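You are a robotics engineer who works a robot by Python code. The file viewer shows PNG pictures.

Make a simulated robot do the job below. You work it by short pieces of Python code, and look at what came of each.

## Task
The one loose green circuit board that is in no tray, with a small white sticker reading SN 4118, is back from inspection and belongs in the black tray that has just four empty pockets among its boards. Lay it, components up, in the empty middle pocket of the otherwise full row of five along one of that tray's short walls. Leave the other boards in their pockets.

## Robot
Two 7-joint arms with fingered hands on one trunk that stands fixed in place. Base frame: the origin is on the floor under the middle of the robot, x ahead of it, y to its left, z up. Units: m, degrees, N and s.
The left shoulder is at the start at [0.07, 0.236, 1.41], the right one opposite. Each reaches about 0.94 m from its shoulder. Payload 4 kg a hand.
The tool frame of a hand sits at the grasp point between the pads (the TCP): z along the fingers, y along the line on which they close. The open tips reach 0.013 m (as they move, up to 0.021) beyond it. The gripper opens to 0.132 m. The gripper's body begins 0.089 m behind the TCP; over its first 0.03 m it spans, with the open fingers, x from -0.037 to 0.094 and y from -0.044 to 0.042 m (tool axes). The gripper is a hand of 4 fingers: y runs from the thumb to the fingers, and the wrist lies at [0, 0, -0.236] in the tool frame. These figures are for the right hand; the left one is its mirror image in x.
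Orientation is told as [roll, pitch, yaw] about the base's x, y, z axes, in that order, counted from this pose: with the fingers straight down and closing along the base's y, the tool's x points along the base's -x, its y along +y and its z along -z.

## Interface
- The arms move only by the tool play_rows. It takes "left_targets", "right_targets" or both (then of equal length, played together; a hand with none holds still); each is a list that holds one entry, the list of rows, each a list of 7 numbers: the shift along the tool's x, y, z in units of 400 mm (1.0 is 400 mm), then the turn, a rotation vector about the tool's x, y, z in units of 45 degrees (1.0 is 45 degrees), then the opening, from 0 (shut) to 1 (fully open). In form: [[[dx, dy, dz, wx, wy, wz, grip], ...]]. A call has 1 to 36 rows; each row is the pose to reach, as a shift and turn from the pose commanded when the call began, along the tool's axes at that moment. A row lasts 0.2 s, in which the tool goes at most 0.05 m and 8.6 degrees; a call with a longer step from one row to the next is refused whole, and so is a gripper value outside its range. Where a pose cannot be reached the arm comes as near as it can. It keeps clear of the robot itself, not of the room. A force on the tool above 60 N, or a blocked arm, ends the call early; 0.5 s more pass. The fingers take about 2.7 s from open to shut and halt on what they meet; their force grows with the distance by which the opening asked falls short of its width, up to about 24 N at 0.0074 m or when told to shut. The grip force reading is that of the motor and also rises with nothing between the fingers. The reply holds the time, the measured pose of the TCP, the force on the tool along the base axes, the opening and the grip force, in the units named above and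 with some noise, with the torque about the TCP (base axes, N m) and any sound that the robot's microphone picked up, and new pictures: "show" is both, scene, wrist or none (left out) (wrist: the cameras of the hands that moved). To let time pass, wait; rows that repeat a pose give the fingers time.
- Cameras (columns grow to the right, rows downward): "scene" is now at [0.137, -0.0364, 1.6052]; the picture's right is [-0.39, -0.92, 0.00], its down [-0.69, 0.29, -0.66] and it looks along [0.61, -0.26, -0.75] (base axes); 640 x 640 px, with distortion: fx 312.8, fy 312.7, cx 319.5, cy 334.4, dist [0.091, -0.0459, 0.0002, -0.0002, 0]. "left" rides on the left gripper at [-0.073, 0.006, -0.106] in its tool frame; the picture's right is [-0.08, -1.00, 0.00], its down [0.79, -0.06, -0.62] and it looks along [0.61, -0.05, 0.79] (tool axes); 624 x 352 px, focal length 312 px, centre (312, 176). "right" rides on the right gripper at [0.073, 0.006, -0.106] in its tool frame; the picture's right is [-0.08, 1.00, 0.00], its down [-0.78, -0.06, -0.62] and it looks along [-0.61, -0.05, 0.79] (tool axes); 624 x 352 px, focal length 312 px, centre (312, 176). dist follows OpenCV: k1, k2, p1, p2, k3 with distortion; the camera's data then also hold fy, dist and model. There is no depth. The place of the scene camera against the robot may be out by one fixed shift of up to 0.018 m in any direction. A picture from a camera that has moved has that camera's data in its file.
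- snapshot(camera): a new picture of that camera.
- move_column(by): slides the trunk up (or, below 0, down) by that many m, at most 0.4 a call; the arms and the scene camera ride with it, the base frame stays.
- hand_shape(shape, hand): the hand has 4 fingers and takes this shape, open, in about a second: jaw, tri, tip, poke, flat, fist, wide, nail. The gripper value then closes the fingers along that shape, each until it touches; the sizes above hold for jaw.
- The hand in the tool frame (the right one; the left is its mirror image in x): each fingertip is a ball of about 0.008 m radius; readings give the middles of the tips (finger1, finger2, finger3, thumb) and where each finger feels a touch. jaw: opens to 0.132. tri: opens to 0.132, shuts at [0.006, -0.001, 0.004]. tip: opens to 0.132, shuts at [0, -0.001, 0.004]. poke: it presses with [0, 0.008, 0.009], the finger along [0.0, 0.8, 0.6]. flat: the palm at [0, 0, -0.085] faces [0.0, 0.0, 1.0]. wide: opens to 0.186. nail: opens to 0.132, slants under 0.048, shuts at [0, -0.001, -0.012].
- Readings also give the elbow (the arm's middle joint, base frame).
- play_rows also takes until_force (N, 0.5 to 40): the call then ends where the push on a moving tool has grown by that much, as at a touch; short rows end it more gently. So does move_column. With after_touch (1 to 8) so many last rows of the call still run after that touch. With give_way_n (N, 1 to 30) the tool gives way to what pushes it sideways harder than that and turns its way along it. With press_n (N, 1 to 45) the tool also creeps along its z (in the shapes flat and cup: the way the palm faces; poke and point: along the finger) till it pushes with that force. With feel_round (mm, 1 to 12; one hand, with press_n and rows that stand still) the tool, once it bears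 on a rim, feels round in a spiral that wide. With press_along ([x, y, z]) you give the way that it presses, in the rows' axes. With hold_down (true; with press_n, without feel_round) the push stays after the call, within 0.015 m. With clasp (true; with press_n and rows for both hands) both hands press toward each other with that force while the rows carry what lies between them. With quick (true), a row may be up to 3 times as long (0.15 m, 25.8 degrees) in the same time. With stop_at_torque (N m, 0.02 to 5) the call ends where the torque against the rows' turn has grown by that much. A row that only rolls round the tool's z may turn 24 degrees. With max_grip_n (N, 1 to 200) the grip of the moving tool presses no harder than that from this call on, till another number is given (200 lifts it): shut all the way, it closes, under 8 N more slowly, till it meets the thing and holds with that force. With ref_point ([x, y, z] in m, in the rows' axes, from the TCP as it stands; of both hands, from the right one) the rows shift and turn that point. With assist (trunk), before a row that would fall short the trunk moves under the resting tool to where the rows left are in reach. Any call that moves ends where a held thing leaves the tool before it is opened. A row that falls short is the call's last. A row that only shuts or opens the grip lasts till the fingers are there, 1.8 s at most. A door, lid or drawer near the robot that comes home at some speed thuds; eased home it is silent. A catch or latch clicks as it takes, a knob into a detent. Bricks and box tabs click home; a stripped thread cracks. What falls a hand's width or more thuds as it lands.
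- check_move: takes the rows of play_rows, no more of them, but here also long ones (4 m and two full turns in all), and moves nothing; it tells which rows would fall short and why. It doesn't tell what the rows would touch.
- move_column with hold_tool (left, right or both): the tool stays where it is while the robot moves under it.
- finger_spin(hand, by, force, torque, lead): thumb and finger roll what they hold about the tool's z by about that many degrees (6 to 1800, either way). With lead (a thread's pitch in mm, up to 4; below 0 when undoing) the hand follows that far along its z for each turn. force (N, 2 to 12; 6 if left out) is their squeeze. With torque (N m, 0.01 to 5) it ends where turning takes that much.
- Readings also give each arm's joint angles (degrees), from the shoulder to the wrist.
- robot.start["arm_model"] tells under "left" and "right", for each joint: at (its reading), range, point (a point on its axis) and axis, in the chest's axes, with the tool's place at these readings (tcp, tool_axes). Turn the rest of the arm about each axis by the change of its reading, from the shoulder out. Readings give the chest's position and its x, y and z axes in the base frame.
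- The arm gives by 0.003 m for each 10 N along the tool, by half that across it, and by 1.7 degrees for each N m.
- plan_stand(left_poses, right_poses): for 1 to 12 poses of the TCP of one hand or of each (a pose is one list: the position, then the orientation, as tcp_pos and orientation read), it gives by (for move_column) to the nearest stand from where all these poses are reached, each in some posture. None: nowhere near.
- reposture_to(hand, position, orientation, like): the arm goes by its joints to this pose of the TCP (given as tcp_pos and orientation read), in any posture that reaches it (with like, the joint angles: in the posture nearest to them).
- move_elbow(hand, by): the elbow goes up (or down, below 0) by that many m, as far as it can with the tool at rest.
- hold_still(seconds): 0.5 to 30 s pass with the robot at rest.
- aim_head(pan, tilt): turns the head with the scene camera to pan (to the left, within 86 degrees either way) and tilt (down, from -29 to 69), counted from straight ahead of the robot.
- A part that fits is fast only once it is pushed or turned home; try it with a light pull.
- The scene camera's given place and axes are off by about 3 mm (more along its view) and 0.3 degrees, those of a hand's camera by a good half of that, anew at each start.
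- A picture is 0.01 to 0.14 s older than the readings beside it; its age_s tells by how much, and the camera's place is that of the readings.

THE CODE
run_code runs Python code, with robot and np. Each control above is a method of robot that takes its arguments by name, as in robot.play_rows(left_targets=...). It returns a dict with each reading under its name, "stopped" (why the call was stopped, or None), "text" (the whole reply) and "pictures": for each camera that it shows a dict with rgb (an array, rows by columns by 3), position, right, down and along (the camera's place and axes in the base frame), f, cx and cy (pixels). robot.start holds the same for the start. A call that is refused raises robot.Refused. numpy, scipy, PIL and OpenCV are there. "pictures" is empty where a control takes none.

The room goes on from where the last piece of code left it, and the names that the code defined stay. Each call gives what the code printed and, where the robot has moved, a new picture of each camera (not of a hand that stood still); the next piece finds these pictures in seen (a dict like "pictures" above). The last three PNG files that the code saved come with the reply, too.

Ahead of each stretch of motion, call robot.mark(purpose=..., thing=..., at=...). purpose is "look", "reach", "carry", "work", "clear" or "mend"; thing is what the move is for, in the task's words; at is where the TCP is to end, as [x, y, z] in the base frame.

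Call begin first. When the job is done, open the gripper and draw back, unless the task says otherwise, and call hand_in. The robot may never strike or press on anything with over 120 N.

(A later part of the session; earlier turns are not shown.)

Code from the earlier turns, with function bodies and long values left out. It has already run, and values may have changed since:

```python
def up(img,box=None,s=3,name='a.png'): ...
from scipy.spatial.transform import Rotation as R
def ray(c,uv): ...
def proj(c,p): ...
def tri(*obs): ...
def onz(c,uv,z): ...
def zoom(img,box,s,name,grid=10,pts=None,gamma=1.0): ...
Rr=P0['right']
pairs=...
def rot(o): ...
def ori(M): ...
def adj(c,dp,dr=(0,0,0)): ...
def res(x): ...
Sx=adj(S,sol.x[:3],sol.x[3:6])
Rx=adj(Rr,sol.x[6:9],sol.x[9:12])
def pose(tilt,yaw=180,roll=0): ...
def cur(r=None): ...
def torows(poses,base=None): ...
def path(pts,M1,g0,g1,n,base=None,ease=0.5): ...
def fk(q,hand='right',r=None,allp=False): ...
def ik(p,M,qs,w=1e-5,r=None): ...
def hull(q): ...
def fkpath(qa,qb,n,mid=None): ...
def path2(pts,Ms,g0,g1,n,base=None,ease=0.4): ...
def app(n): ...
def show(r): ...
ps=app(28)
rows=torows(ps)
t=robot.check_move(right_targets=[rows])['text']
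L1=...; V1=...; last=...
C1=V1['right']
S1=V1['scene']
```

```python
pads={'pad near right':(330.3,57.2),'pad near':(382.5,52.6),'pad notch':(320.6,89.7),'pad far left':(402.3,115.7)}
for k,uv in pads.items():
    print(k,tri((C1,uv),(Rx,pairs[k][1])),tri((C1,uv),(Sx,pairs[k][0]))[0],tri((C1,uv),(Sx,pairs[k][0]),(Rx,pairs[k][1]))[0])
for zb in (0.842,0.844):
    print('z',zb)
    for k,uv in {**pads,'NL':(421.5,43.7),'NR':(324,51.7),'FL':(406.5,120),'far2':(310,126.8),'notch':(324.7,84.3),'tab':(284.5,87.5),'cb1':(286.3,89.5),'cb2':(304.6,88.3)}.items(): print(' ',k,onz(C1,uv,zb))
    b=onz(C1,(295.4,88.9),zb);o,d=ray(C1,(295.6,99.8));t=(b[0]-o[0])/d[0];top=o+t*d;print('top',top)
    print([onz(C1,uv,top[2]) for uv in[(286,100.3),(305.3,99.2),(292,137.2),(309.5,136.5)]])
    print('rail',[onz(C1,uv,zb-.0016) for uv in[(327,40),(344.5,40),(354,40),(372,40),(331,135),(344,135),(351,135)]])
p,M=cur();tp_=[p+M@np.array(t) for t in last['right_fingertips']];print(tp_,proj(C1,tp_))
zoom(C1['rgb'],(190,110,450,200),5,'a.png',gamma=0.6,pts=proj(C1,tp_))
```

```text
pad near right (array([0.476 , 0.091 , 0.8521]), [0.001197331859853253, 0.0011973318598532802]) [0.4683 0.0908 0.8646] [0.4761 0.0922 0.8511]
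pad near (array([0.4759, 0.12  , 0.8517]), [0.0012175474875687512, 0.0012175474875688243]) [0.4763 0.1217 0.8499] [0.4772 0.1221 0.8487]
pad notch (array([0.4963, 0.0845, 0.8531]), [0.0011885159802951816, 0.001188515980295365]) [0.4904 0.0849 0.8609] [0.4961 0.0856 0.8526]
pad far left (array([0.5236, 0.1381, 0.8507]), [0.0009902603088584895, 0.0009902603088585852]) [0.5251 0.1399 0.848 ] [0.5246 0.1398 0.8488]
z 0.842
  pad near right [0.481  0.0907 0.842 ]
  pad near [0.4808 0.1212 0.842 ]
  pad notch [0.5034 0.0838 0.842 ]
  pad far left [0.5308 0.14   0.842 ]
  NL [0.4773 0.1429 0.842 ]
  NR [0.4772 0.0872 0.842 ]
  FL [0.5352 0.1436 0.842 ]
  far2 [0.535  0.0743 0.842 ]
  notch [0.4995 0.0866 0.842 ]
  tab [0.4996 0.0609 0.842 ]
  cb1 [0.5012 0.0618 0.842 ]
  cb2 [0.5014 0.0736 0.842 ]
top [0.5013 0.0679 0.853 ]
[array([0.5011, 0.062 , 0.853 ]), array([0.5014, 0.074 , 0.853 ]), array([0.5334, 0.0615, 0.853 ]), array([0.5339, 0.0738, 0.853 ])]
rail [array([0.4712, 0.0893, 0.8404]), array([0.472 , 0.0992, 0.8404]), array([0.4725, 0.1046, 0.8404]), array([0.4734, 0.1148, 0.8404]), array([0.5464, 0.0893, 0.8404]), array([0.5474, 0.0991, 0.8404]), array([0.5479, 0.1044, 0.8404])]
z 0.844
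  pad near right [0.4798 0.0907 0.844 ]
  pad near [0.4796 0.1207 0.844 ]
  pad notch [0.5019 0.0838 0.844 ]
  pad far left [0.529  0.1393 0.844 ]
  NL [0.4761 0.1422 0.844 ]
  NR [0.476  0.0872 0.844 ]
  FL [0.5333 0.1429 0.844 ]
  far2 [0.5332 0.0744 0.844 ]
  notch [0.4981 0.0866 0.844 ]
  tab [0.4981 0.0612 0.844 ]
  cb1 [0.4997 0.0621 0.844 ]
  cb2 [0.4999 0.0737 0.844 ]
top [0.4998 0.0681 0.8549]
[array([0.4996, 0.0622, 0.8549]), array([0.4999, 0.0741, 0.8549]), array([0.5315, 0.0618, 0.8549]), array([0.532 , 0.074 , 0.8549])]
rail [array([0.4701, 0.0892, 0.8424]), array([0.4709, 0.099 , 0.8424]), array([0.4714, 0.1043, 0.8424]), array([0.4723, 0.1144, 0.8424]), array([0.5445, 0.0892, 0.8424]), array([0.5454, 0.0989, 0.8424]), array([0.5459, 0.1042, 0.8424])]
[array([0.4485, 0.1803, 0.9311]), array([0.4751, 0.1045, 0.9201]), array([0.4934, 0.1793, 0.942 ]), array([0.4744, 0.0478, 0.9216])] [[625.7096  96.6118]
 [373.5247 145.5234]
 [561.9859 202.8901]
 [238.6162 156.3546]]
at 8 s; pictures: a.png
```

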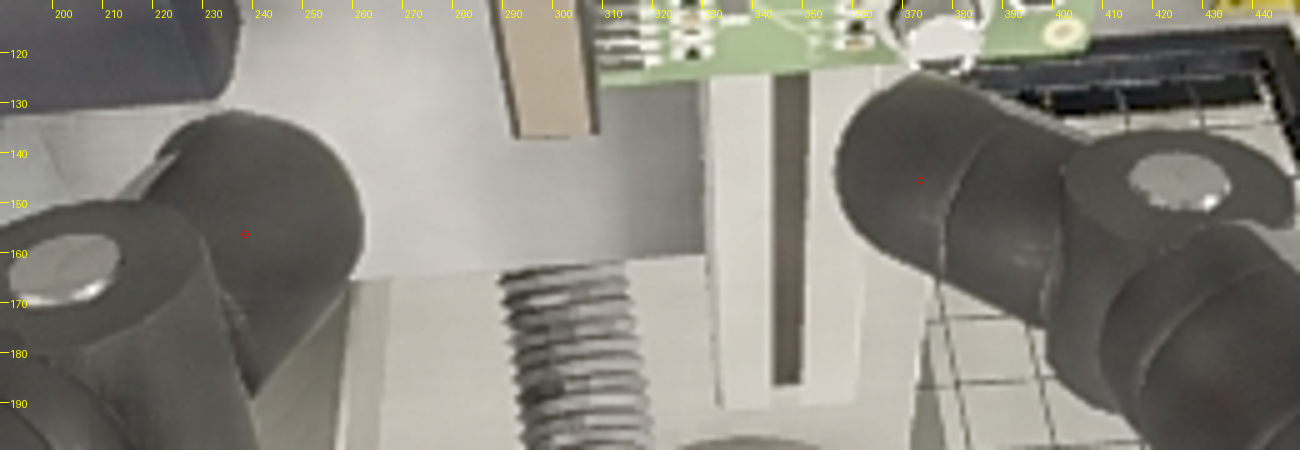

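```python
Mg=pose(28,0)
ps=path([(0.503,0.069,0.884)],Mg,0.3,0.19,5)
rows=torows(ps)
print(robot.check_move(right_targets=[rows])['text'].split('\n')[0])
last=robot.play_rows(right_targets=[rows],show='both');show(last)
V2=last['pictures'];L2=last;C2=V2['right']
zoom(C2['rgb'],(230,40,490,190),5,'a.png')
```

```text
every row is in reach
t 9.2
stopped None
right_tcp_pos [0.5035, 0.0675, 0.8855]
right_orientation [0.0, -27.8, 0.1]
right_wrist_force [0.9, 0.7, 0.2]
right_wrist_torque [-0.03, -0.04, -0.01]
right_gripper_width 0.0243
right_grip_force 0.0
right_fingertips [[0.0228, 0.1022, -0.0118], [-0.0002, 0.0194, 0.0047], [-0.0232, 0.1021, -0.0122], [0.0002, -0.0215, 0.0034]]
right_joint angles [75.9, -5.1, -119.2, 83.9, -60.9, -39.3, 89.8]
right_elbow [0.3967, -0.1756, 1.3122]
chest position [0.005, 0.0007, 1.41]
at 9 s; pictures: scene, right, a.png
```

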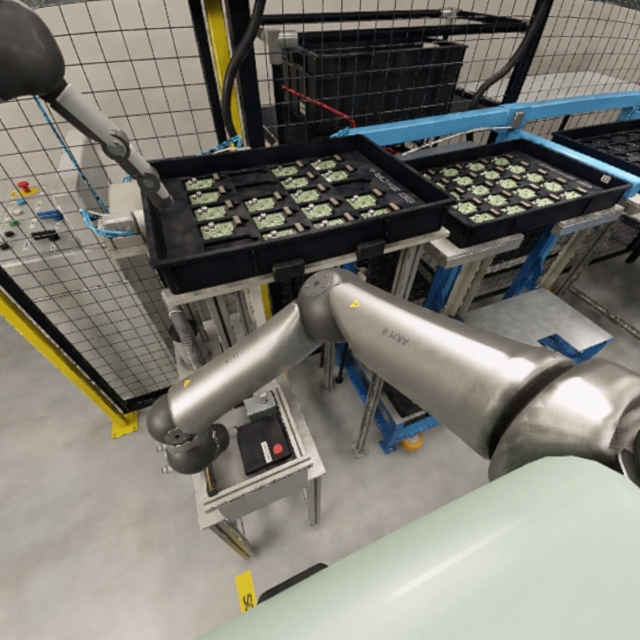

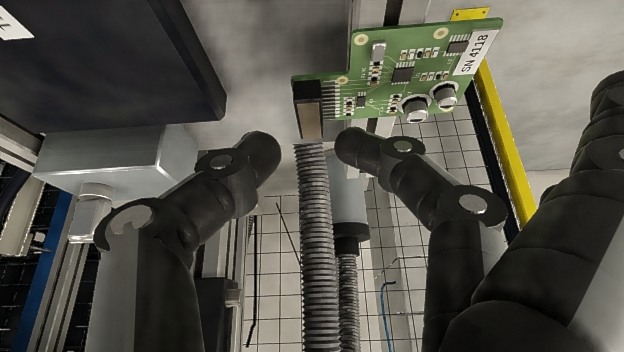

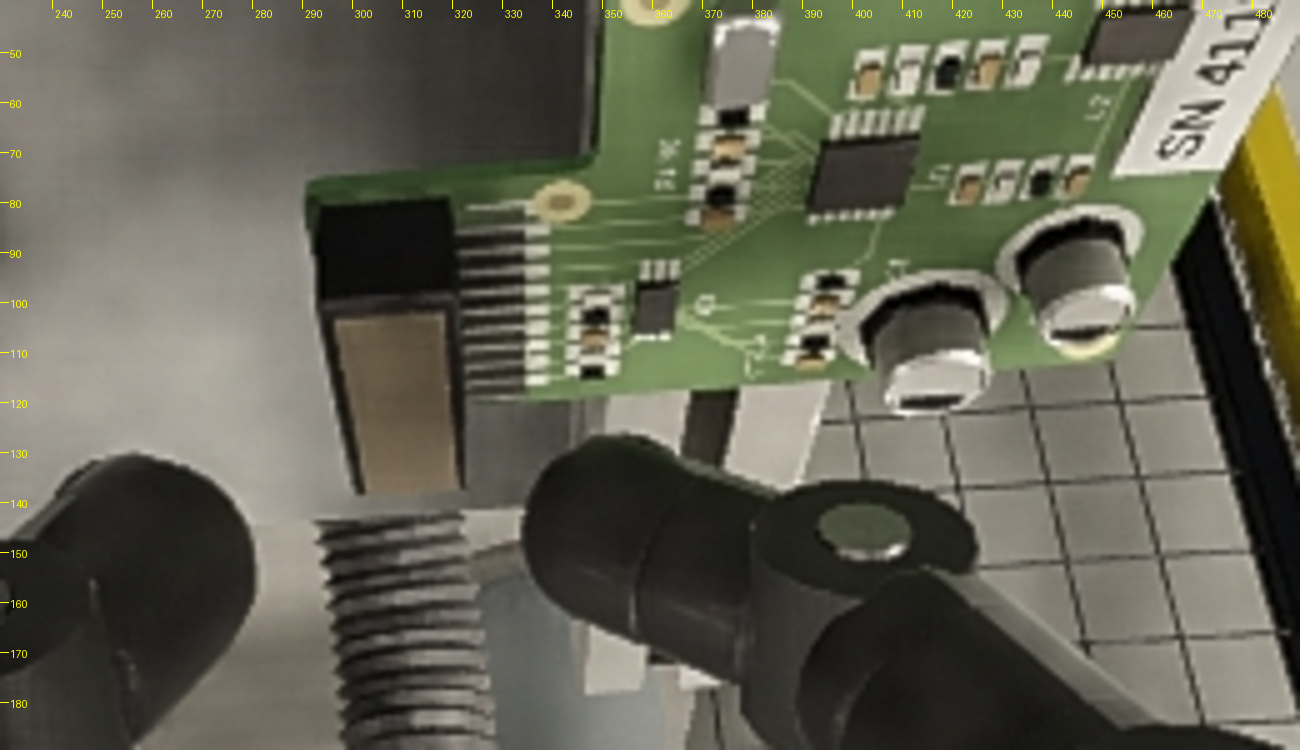

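```python
def blob(img,uv,r=7):
    # centre of a gold pad: yellow-ish pixels near uv
    u,v=int(round(uv[0])),int(round(uv[1]))
    a=img[v-r:v+r+1,u-r:u+r+1].astype(float)
    w=np.clip((a[...,0]-a[...,1]+22)/16,0,1)*np.clip((a[...,1]-a[...,2]-10)/10,0,1)*(a[...,0]>100)
    yy,xx=np.mgrid[v-r:v+r+1,u-r:u+r+1]
    return (float((w*xx).sum()/w.sum()),float((w*yy).sum()/w.sum()))
zoom(C2['rgb'],(280,10,510,150),6,'a.png')
pads2={'pad near right':(360.3,40),'pad near':(440.5,33.3),'pad notch':(342,79.8)}
for k in pads2:
    a=blob(C1['rgb'],pads[k],6);b=blob(C2['rgb'],pads2[k],8);print(k,np.round(a,1),np.round(b,1),tri((C1,a),(C2,b)),tri((C1,pads[k]),(C2,pads2[k]))[0])
for k,a,b in[('cb1',(286.3,89.5),(293,81.3)),('cb2',(304.6,88.3),(319.7,79.2)),('ct1',(286,100.3),(293.5,99.7)),('ct2',(305.3,99.2),(321.3,97.8)),('cf1',(292,137.2),(300.5,138.3)),('cf2',(309.5,136.5),(322.8,137.3))]:
    print(k,tri((C1,a),(C2,b)))
p,M=cur();tp_=[p+M@np.array(t) for t in last['right_fingertips']];print(tp_,proj(C2,tp_))
```

```text
pad near right [330.2  57.4] [360.4  39.1] (array([0.4756, 0.0899, 0.8513]), [0.0005169661500441955, 0.000516966150044212]) [0.4749 0.0898 0.8525]
pad near [382.6  52.7] [440.3  32.8] (array([0.4757, 0.1188, 0.8512]), [0.0005453552874964772, 0.0005453552874965012]) [0.4751 0.1186 0.8521]
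pad notch [320.   90.7] [341.1  80.8] (array([0.4968, 0.083 , 0.8519]), [0.00042998896600160555, 0.0004299889660016131]) [0.496  0.0834 0.8522]
cb1 (array([0.4921, 0.0629, 0.8544]), [0.000589358543569884, 0.0005893585435698439])
cb2 (array([0.4929, 0.0739, 0.8536]), [0.0004640282432178196, 0.00046402824321778804])
ct1 (array([0.4933, 0.0628, 0.8629]), [0.0005531907541011591, 0.0005531907541011671])
ct2 (array([0.4942, 0.0741, 0.8623]), [0.0004707395028953498, 0.0004707395028952819])
cf1 (array([0.5229, 0.0626, 0.8636]), [0.0005114655447056897, 0.0005114655447057572])
cf2 (array([0.5238, 0.0738, 0.8633]), [0.0007243143531133757, 0.0007243143531134151])
[array([0.4776, 0.1697, 0.8853]), array([0.5058, 0.0869, 0.8814]), array([0.5182, 0.1696, 0.9071]), array([0.5049, 0.046 , 0.8824])] [[624.575  101.6926]
 [356.2744 150.1515]
 [564.2486 207.1376]
 [258.919  157.3627]]
at 9 s; pictures: a.png
```

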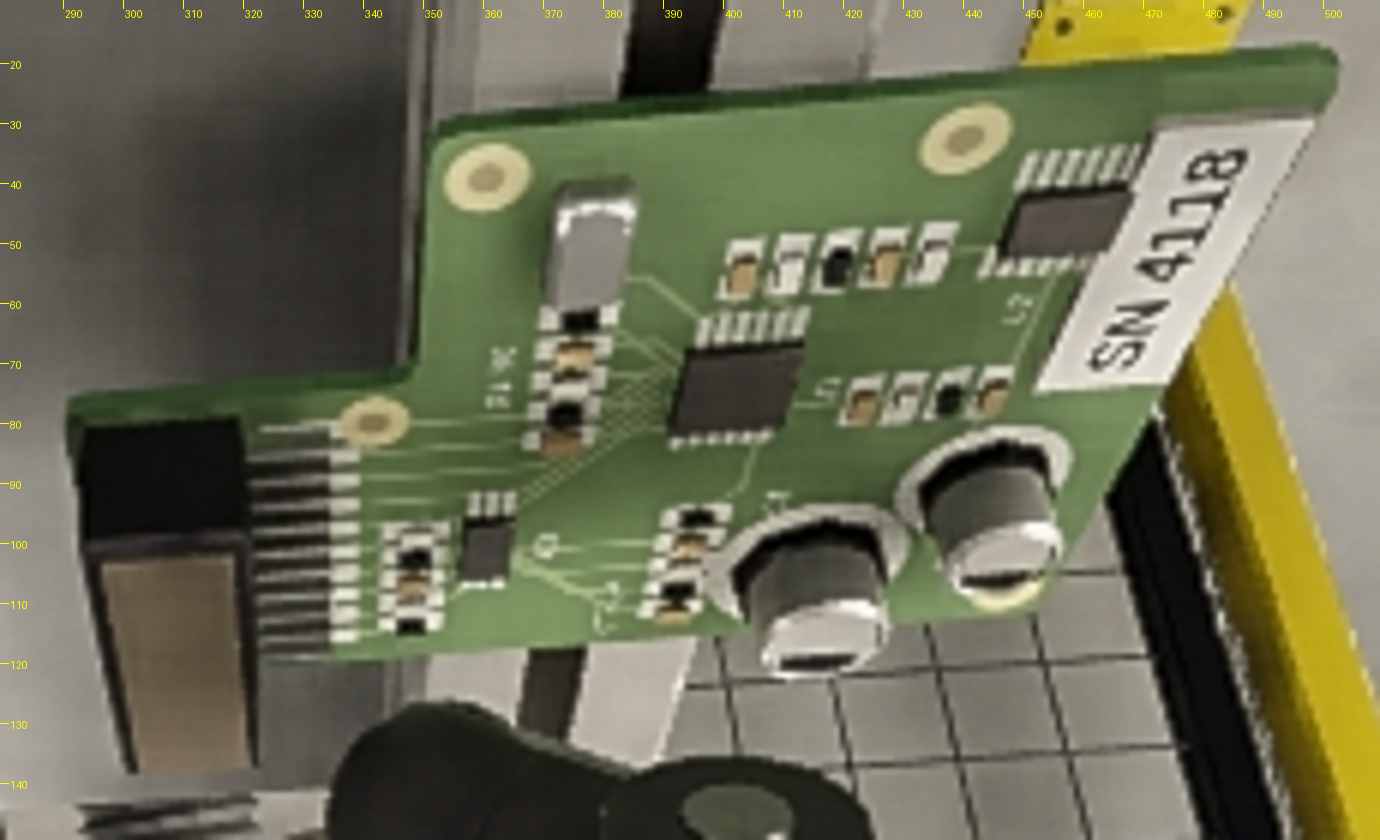

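```python
for L,C in((robot.start,Rr),(L1,C1),(L2,C2)):
    p,M=cur(L);print(M.T@(C['position']-p),M.T@C['right'],M.T@C['down'],M.T@C['along'])
sn=[robot.snapshot(camera='right') for i in range(4)]
print(sn[0]['text']); print(sn[0].keys())
for s in sn:
    c=s['pictures']['right'];print(c['position'],c['along'],c['right'],[np.round(blob(c['rgb'],pads2[k],9),2) for k in pads2])
print([np.round(blob(C2['rgb'],pads2[k],9),2) for k in pads2])
avg=np.mean([s['pictures']['right']['rgb'] for s in sn],0).astype(np.uint8)
zoom(avg,(225,110,395,200),8,'a.png',gamma=0.5)
```

```text
[ 0.0727  0.0068 -0.1057] [-0.0772  0.997   0.0001] [-0.7841 -0.0606 -0.6177] [-0.6159 -0.0478  0.7863]
[ 0.0719  0.0073 -0.1053] [-0.0771  0.9971 -0.0007] [-0.7862 -0.0612 -0.6149] [-0.6131 -0.0469  0.7885]
[ 0.0734  0.007  -0.1045] [-0.0792  0.9969  0.0028] [-0.7826 -0.0604 -0.6196] [-0.6176 -0.0512  0.7848]
taken
dict_keys(['stopped', 'text', 'taken', 'pictures'])
[0.3898 0.0743 0.9437] [ 0.9124 -0.0496 -0.4062] [0.0696 0.997  0.0345] [array([360.49,  39.26]), array([440.72,  32.95]), array([341.  ,  81.41])]
[0.3898 0.0743 0.9437] [ 0.9124 -0.0496 -0.4062] [0.0696 0.997  0.0345] [array([360.48,  39.17]), array([440.66,  32.95]), array([340.97,  81.4 ])]
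[0.3898 0.0743 0.9437] [ 0.9124 -0.0496 -0.4062] [0.0696 0.997  0.0345] [array([360.39,  39.2 ]), array([440.49,  32.87]), array([340.98,  81.33])]
[0.3898 0.0743 0.9437] [ 0.9124 -0.0496 -0.4062] [0.0696 0.997  0.0345] [array([360.5 ,  39.21]), array([440.64,  32.91]), array([341.03,  81.38])]
[array([360.28,  39.2 ]), array([440.45,  32.95]), array([341.03,  81.31])]
at 9 s; pictures: a.png
```

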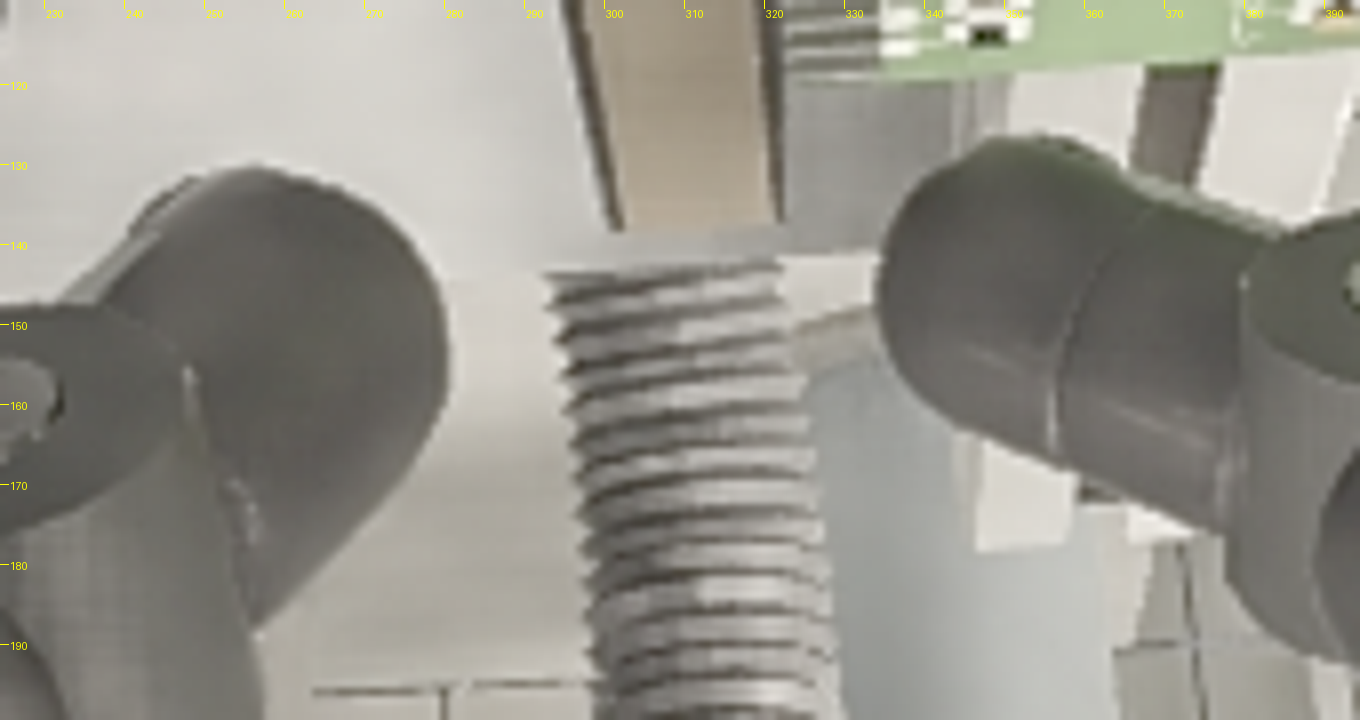

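```python
rel=[]
def camM(C): return np.array([C['right'],C['down'],C['along']]).T
def addrel(L,C):
    p,M=cur(L);rel.append((M.T@(C['position']-p),M.T@camM(C)))
for L,C in((robot.start,Rr),(L1,C1),(L2,C2)): addrel(L,C)
def campose(C):
    t=np.mean([a for a,b in rel],0);Q=R.from_matrix([b for a,b in rel]).mean().as_matrix()
    M=R.from_matrix(camM(C)).as_matrix()@Q.T
    return np.array(C['position'])-M@t,M
p,M=campose(C2);print(p,ori(M))
for t,uv in(((0,0.0197,0.005),(353.7,146.5)),((0,-0.0215,0.0035),(256.7,154.5))):
    w=p+M@np.array(t);o,d=ray(C2,uv);D=np.linalg.norm(w-o);print(w,proj(C2,w),D,o+d*D)
zb=0.852
for k,uv in {'NL':(503.5,19),'NR':(351.5,31.7),'FL':(451.5,111.7),'far2':(330,119.5),'notch':(348.7,73),'tab':(290.3,78),'cb1':(293,81.3),'cb2':(319.7,79.2),'rail in':(353.5,20),'rail out':(424,15)}.items(): print(' ',k,onz(C2,uv,zb))
for k,uv in {'ct1':(293.5,99.7),'ct2':(321.3,97.8),'cf1':(300.5,138.3),'cf2':(322.8,137.3)}.items(): print(k,onz(C2,uv,0.8623))
```

```text
[0.5033 0.0672 0.8849] [ -0.0876 -27.9519   0.0129]
[0.5056 0.0868 0.8804] [[355.943  147.8024]] 0.13258139324364493 [0.5054 0.086  0.8799]
[0.5049 0.0456 0.8818] [[258.116  156.1206]] 0.1337962835229057 [0.5045 0.0451 0.8812]
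  NL [0.4716 0.1386 0.852 ]
  NR [0.4716 0.0859 0.852 ]
  FL [0.5262 0.1389 0.852 ]
  far2 [0.5257 0.0773 0.852 ]
  notch [0.4925 0.0857 0.852 ]
  tab [0.4929 0.0611 0.852 ]
  cb1 [0.495 0.062 0.852]
  cb2 [0.495  0.0734 0.852 ]
  rail in [0.4668 0.0863 0.852 ]
  rail out [0.4672 0.1102 0.852 ]
ct1 [0.4942 0.0622 0.8623]
ct2 [0.4943 0.0737 0.8623]
cf1 [0.5252 0.0619 0.8623]
cf2 [0.5257 0.0731 0.8623]
at 9 s; pictures: none, as the robot has not moved
```

```python
Mg=pose(28,0,2)
base=campose(C2)
tgt=base[0]+np.array([0.0005,0.0014,-0.0188])
robot.mark(purpose="reach",thing="loose green circuit board SN 4118",at=[float(v) for v in tgt])
ps=path([tgt],Mg,0.19,0.19,5,base=base,ease=0.8)
last=robot.play_rows(right_targets=[torows(ps,base)],until_force=2.5,show='wrist');show(last)
L3=last;addrel(L3,last['pictures']['right']);C3=robot.snapshot(camera='right')['pictures']['right']
print(campose(C3)[0],ori(campose(C3)[1]),tgt)
zoom(C3['rgb'],(220,70,560,220),4,'a.png',gamma=0.7)
zoom(C3['rgb'],(250,105,390,200),9,'b.png',gamma=0.55)
```

```text
t 10.5
stopped None
right_tcp_pos [0.5052, 0.0683, 0.8665]
right_orientation [2.1, -28.0, -1.0]
right_wrist_force [0.8, -0.2, 2.0]
right_wrist_torque [0.05, -0.02, 0.0]
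right_gripper_width 0.0245
right_grip_force 0.0
right_fingertips [[0.0228, 0.1022, -0.0118], [-0.0005, 0.0198, 0.0052], [-0.0232, 0.1021, -0.0122], [-0.0006, -0.0224, 0.0035]]
right_joint angles [74.3, -4.2, -120.7, 82.8, -55.6, -40.2, 87.1]
right_elbow [0.3985, -0.1838, 1.3019]
chest position [0.0049, 0.0008, 1.41]
>> right_touch: [-, [0.0054, 0.019, 0.0143], -, -]
[0.5041 0.0689 0.8664] [  2.1054 -28.0499  -1.0373] [0.5038 0.0686 0.8661]
at 10 s; pictures: scene, right, a.png, b.png
```

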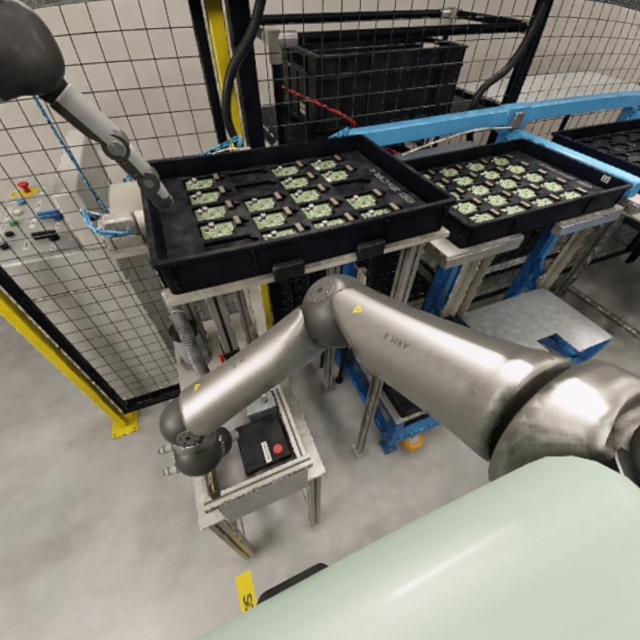

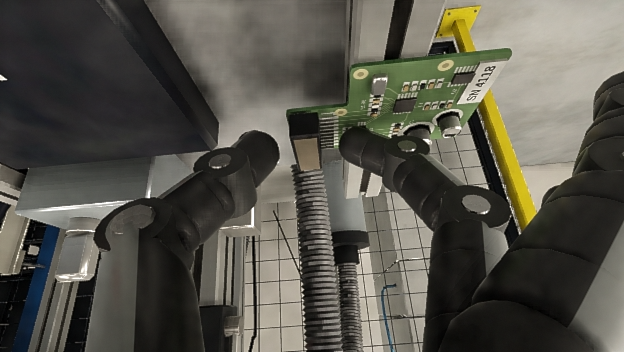

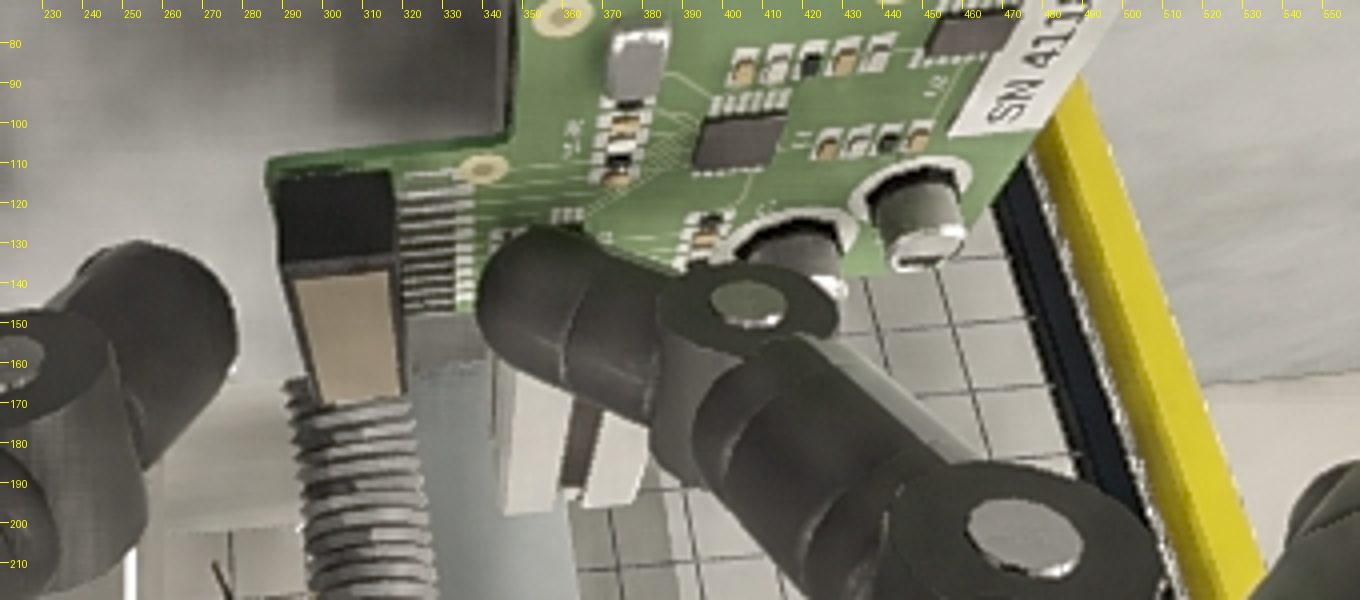

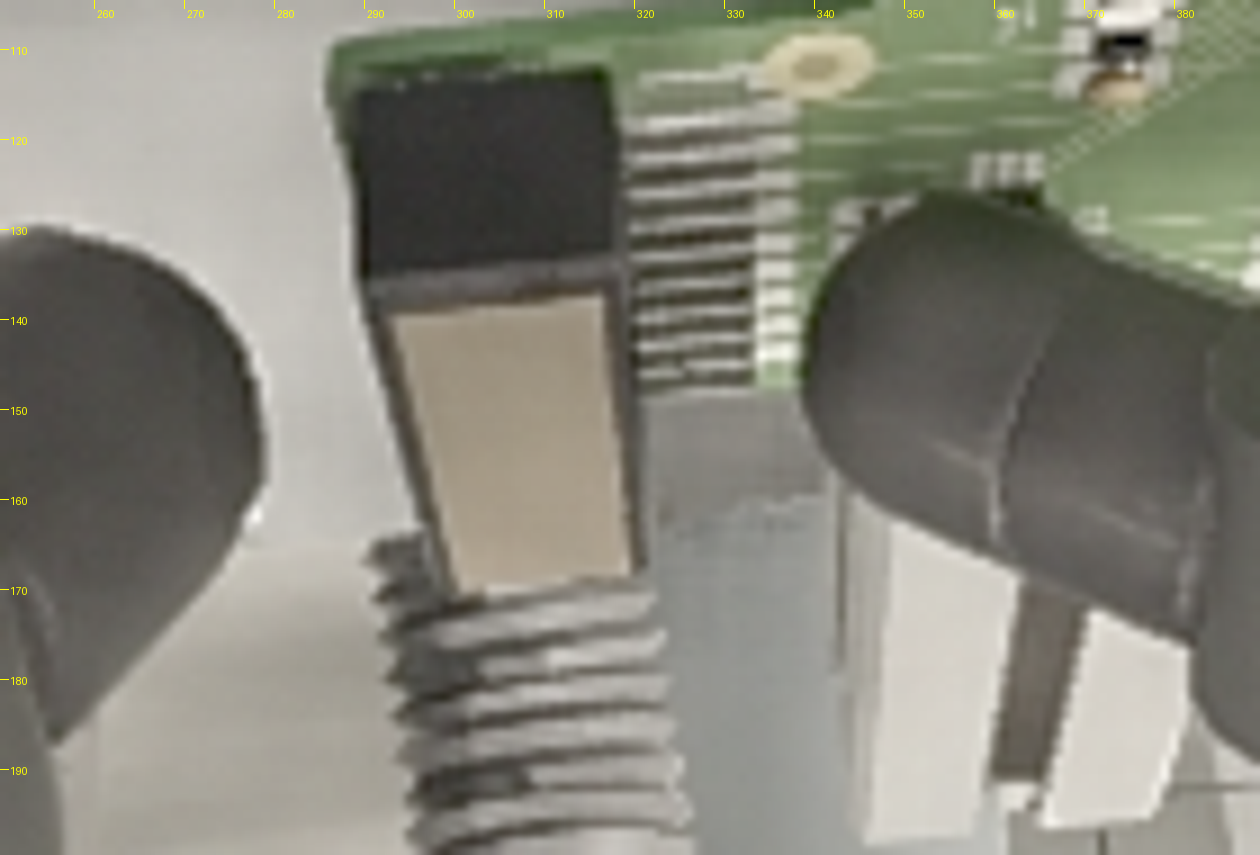

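```python
pads2={'pad near right':(360.5,39.2),'pad near':(440.5,32.9),'pad notch':(342,79.8)}
for k,g in zip(pads2,[(360,73.5),(446,65),(340.3,111.8)]):
    X,_=tri((C1,pads[k]),(C2,pads2[k]));b=blob(C3['rgb'],g,9) if k!='pad notch' else g
    print(k,X,proj(C3,X),np.round(b,1),tri((C1,pads[k]),(C2,pads2[k]),(C3,b)))
for k,a,b,c in[('ct1',(286,100.3),(293.5,99.7),(289.7,135.5)),('ct2',(305.3,99.2),(321.3,97.8),(319.7,132.5)),('cf1',(292,137.2),(300.5,138.3),(298.3,171.3)),('cf2',(309.5,136.5),(322.8,137.3),(321.5,168.3))]:
    print(k,tri((C1,a),(C2,b),(C3,c)))
p,M=campose(C3)
for t in last['right_fingertips']: print(p+M@np.array(t))
print('touch',p+M@np.array([0.0054, 0.019, 0.0143]))
print(last['text'])
```

```text
pad near right [0.4754 0.0899 0.8516] [[360.0203  76.3035]] [360.1  73.3] (array([0.4767, 0.0901, 0.8496]), [0.00044461957343158075, 0.0007813095635961509, 0.0003597921094511339])
pad near [0.4753 0.1187 0.8517] [[445.0381  67.5502]] [445.8  65. ] (array([0.476 , 0.1191, 0.8505]), [0.00033158944736546664, 0.0007527762633375748, 0.000423339168404362])
pad notch [0.496  0.0834 0.8522] [[340.4252 114.4122]] [340.3 111.8] (array([0.4976, 0.0835, 0.8502]), [0.0004042212862432024, 0.0007078514559286996, 0.0003490682751340096])
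ct1 (array([0.4954, 0.0625, 0.8606]), [0.0005456477976756847, 0.0008300214238313974, 0.00041141579332070296])
ct2 (array([0.4961, 0.0742, 0.8601]), [0.0003612113865035683, 0.0008183548092243079, 0.00047442038468605767])
cf1 (array([0.5237, 0.0625, 0.8629]), [0.0004417351381463535, 0.0006253364650086029, 0.00021224010693472994])
cf2 (array([0.5255, 0.0737, 0.8617]), [0.0007212424090202776, 0.0008606433012918125, 0.00031997527077475186])
[0.4785 0.1711 0.8694]
[0.507  0.0888 0.8627]
[0.5189 0.1702 0.8913]
[0.5062 0.0466 0.8628]
touch [0.5061 0.0884 0.8518]
t: 10.5
left_tcp_pos: [0.4823, 0.0613, 1.4511]
left_orientation: [0.0, 0.1, 0.0]
left_wrist_force: [0.1, 0.1, -0.1]
left_wrist_torque: [0.04, -0.03, 0.0]
left_gripper_width: 0.1321
left_grip_force: 0.0
left_shape: jaw
left_fingertips: [[-0.0234, 0.074, 0.0051], [-0.0001, 0.0732, 0.005], [0.0237, 0.074, 0.0052], [-0.0002, -0.076, 0.0036]]
left_joint angles: [160.0, 4.6, -132.8, 88.7, -62.8, 70.0, -106.6]
left_elbow: [0.2082, 0.2409, 1.7304]
right_tcp_pos: [0.5052, 0.0683, 0.8665]
right_orientation: [2.1, -28.0, -1.0]
right_wrist_force: [0.8, -0.2, 2.0]
right_wrist_torque: [0.05, -0.02, 0.0]
right_gripper_width: 0.0245
right_grip_force: 0.0
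right_shape: tip
right_fingertips: [[0.0228, 0.1022, -0.0118], [-0.0005, 0.0198, 0.0052], [-0.0232, 0.1021, -0.0122], [-0.0006, -0.0224, 0.0035]]
right_touch: [-, [0.0054, 0.019, 0.0143], -, -]
right_joint angles: [74.3, -4.2, -120.7, 82.8, -55.6, -40.2, 87.1]
right_elbow: [0.3985, -0.1838, 1.3019]
right joints allow a turn about the tool's z of: [250.0, -280.0]
trunk travel left (down, up): [-0.889, 0.051]
chest position: [0.0049, 0.0008, 1.41]
chest axes: [[1.0, 0.0, -0.0032], [0.0, 1.0, -0.0004], [0.0032, 0.0004, 1.0]]
head pan, tilt: [-22.9, 48.5]
at 10 s; pictures: none, as the robot has not moved
```

```python
base=campose(C3);p,M=base
Pm=p+M@np.array([0,-0.001,0.004])
Mg=R.from_euler('x',3,degrees=True).as_matrix()@M
p1=Pm-Mg@np.array([0,-0.001,0.004])+np.array([0,-0.0004,0.0004])
ps=[(p1,Mg,0.19),(p1,Mg,0.0),(p1,Mg,0.0)]
last=robot.play_rows(right_targets=[torows(ps,base)],max_grip_n=10,show='wrist');show(last)
L4=last;addrel(L4,last['pictures']['right']);C4=robot.snapshot(camera='right')['pictures']['right']
print(campose(C4)[0],ori(campose(C4)[1]),p1)
zoom(C4['rgb'],(220,30,560,220),4,'a.png',gamma=0.7)
zoom(C4['rgb'],(240,100,380,195),9,'b.png',gamma=0.55)
```

```text
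t 11.9
stopped None
right_tcp_pos [0.5046, 0.0683, 0.8658]
right_orientation [5.3, -27.7, -2.4]
right_wrist_force [-0.8, -0.2, -0.2]
right_wrist_torque [0.01, -0.02, 0.03]
right_gripper_width 0.009
right_grip_force 7.5
right_fingertips [[0.0228, 0.1022, -0.0118], [-0.0007, 0.0095, 0.005], [-0.0232, 0.1021, -0.0122], [0.0003, -0.0153, 0.003]]
right_joint angles [74.7, -1.8, -121.3, 85.1, -51.1, -40.4, 85.3]
right_elbow [0.4013, -0.1981, 1.3026]
chest position [0.005, 0.0006, 1.41]
>> right_touch: [-, [0.0002, 0.0031, 0.0049], -, [0.0004, -0.0083, 0.0063]]
[0.5045 0.0684 0.867 ] [  5.3471 -27.6168  -2.2411] [0.5041 0.0683 0.8668]
at 12 s; pictures: scene, right, a.png, b.png
```

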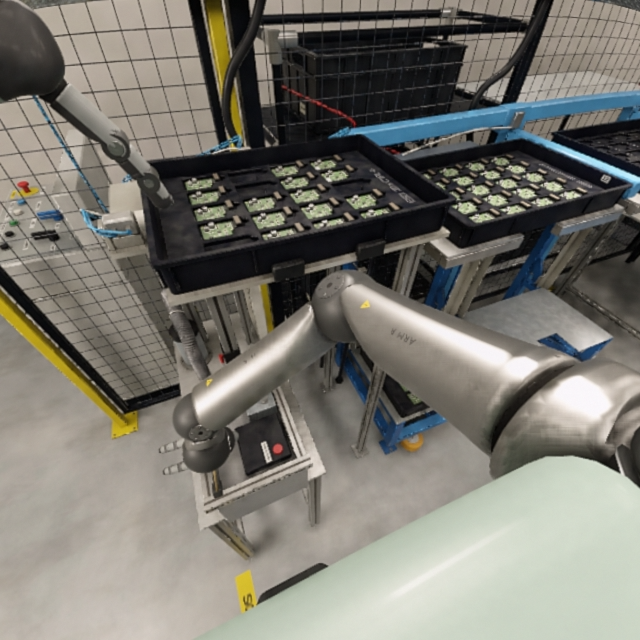

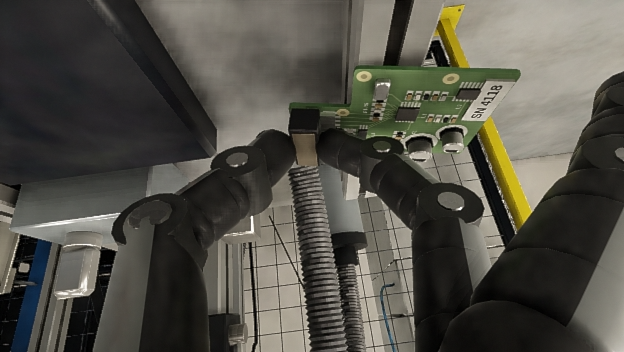

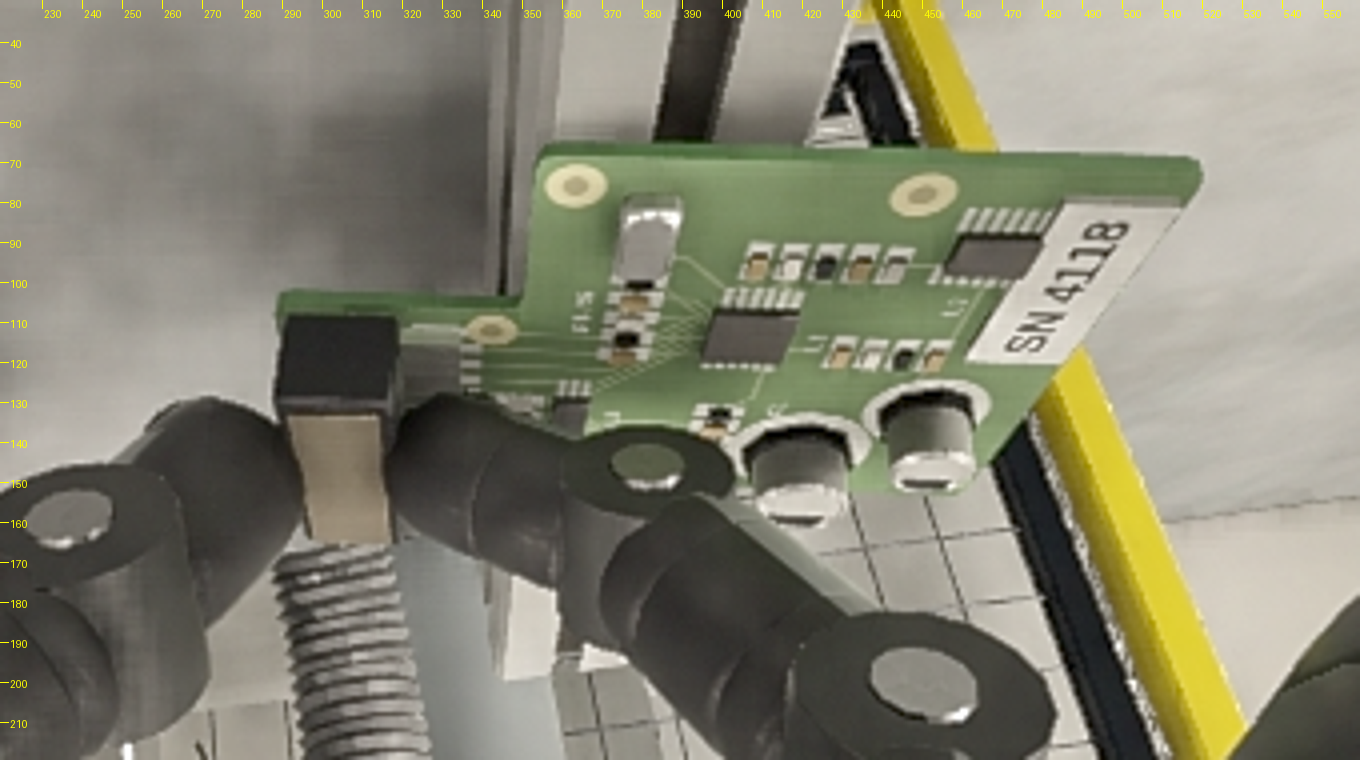

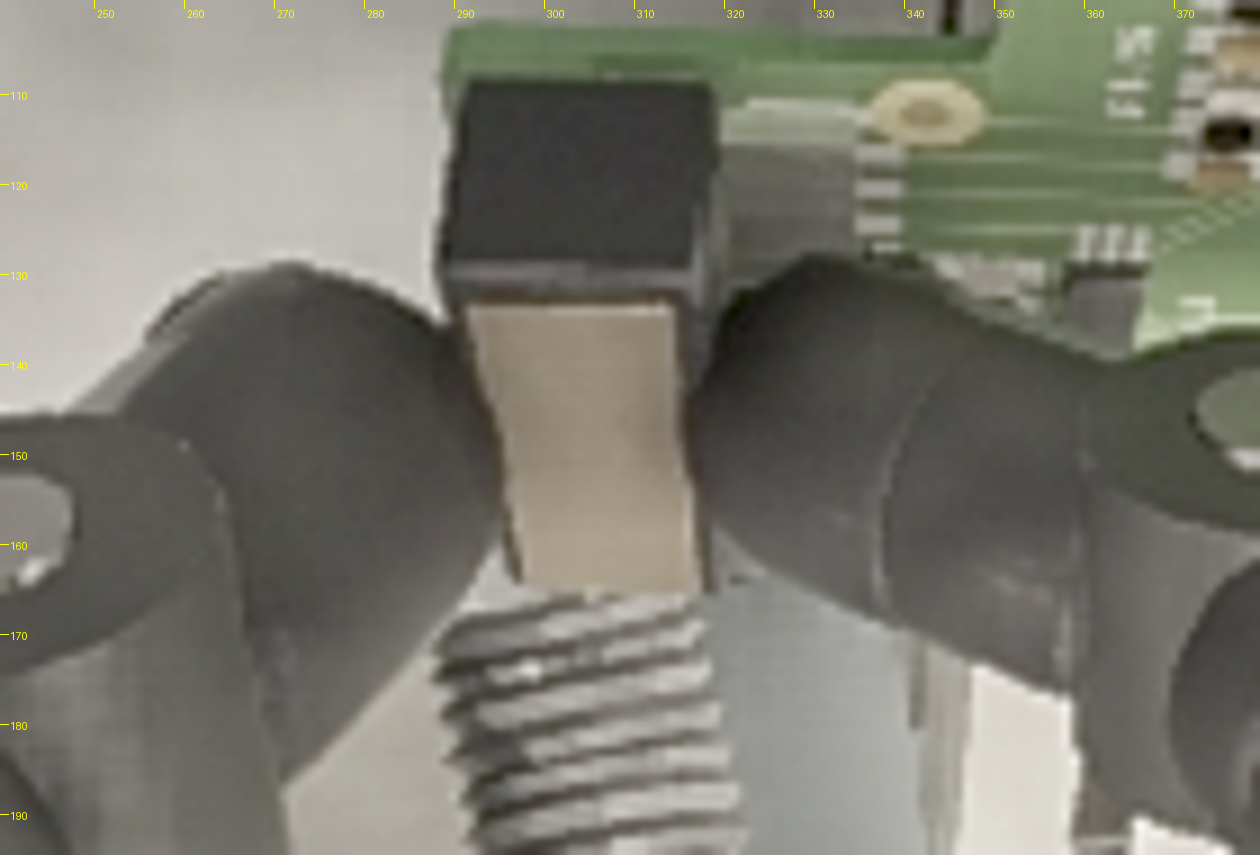

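```python
base=campose(C4);p,M=base
robot.mark(purpose="carry",thing="loose green circuit board SN 4118",at=[0.80,-0.433,1.28])
ps=path([p+np.array([-0.004,0,0.035])],M,0,0,5,base=base,ease=0.6)
last=robot.play_rows(right_targets=[torows(ps,base)],show='wrist');show(last)
L5=last;addrel(L5,last['pictures']['right']);C5=robot.snapshot(camera='right')['pictures']['right']
for C in(C4,C5): print([np.round(blob(C['rgb'],g,10),2) for g in[(363.5,76),(450,78)]])
zoom(C5['rgb'],(270,55,530,175),5,'a.png',gamma=0.8)
```

```text
t 12.9
stopped stopped in row 3 (right hand): the held thing left the tool; the commanded pose is now the measured one
right_tcp_pos [0.5038, 0.0691, 0.8747]
right_orientation [5.3, -27.7, -2.4]
right_wrist_force [-0.4, -0.4, -0.8]
right_wrist_torque [0.02, 0.0, 0.01]
right_gripper_width 0.0
right_grip_force 3.4
right_fingertips [[0.0229, 0.1025, -0.0111], [0.0002, 0.0061, 0.0055], [-0.0235, 0.1023, -0.011], [0.0007, -0.0104, 0.0041]]
right_joint angles [75.8, -1.6, -120.9, 86.5, -52.4, -40.3, 86.7]
right_elbow [0.4031, -0.1984, 1.3124]
chest position [0.005, 0.0003, 1.4107]
>> stopped in row 3 (right hand): the held thing left the tool; the commanded pose is now the measured one
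[array([363.2 ,  75.73]), array([450.67,  78.38])]
[array([365.54,  78.01]), array([452.33,  78.64])]
at 13 s; pictures: scene, right, a.png
```

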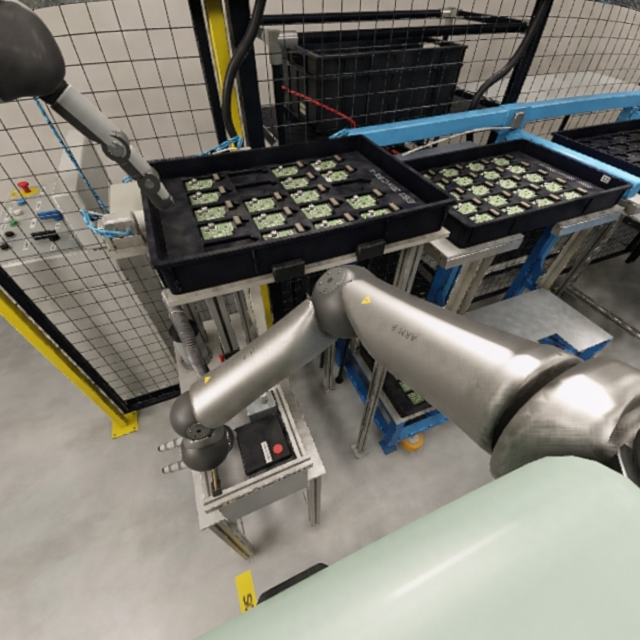

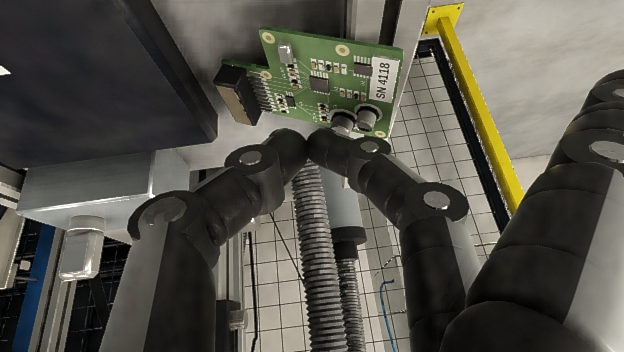

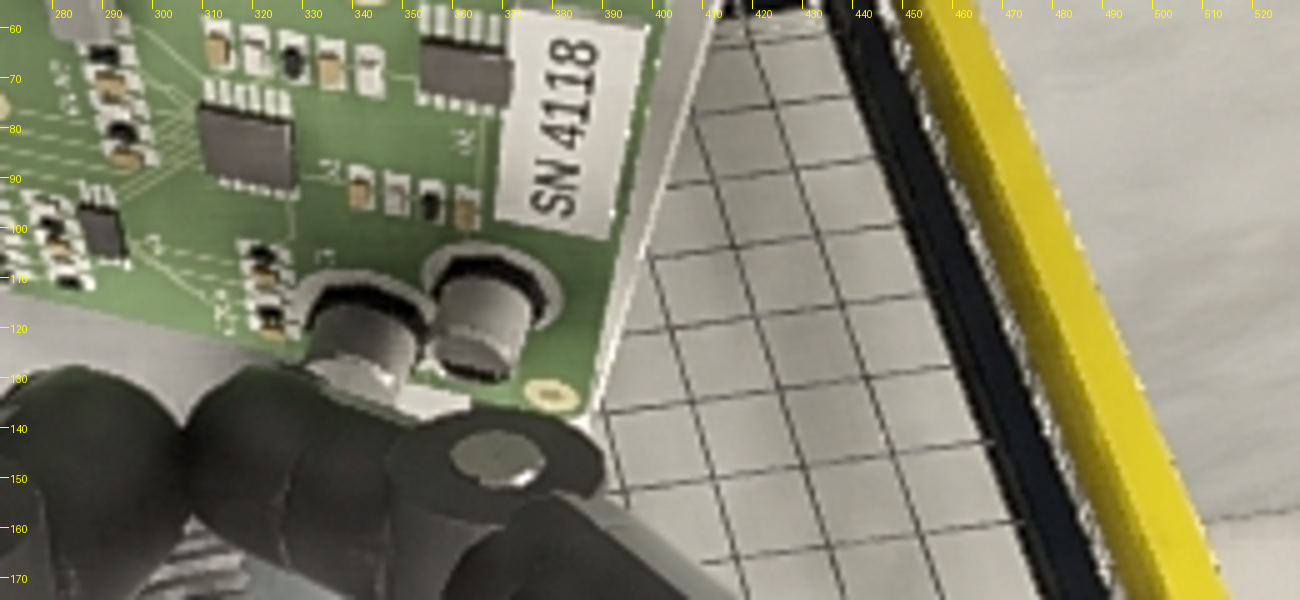

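```python
sn=[robot.snapshot(camera='right')['pictures']['right'] for i in range(3)]
print([np.abs(s['rgb'].astype(int)-C5['rgb']).mean() for s in sn])
zoom(C5['rgb'],(195,10,425,150),6,'a.png',gamma=0.75)
up((255*(C5['rgb']/255.)**0.7).astype(np.uint8),None,2,'b.png')
zb=0.851
feat1={'pNR':(330.2,57.4),'pN':(382.6,52.7),'pT':(320.6,89.7),'pFL':(402.3,115.7),'NL':(421.5,43.7),'NR':(324,51.7),'FL':(406.5,120),'notch':(324.7,84.3),'tab':(284.5,87.5)}
BM={k:onz(C1,uv,zb) for k,uv in feat1.items()}
for k,uv in {'ct1':(286,100.3),'ct2':(305.3,99.2),'cf1':(292,137.2),'cf2':(309.5,136.5)}.items(): BM[k]=onz(C1,uv,zb+0.0105)
org=np.array([BM['NR'][0],BM['NR'][1],zb])
for k in BM: BM[k]=BM[k]-org;print(k,BM[k])
print(org)
```

```text
[np.float64(3.885079763986014), np.float64(4.275012747668998), np.float64(2.5975424315268065)]
pNR [0.0037 0.0033 0.    ]
pN [0.0035 0.0322 0.    ]
pT [ 0.0248 -0.0033  0.    ]
pFL [0.0507 0.0499 0.    ]
NL [0.0001 0.0527 0.    ]
NR [0. 0. 0.]
FL [0.0549 0.0534 0.    ]
notch [ 0.0211 -0.0006  0.    ]
tab [ 0.0212 -0.0249  0.    ]
ct1 [ 0.0225 -0.0239  0.0105]
ct2 [ 0.0228 -0.0125  0.0105]
cf1 [ 0.0531 -0.0243  0.0105]
cf2 [ 0.0536 -0.0127  0.0105]
[0.4719 0.0871 0.851 ]
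at 13 s; pictures: a.png, b.png
```

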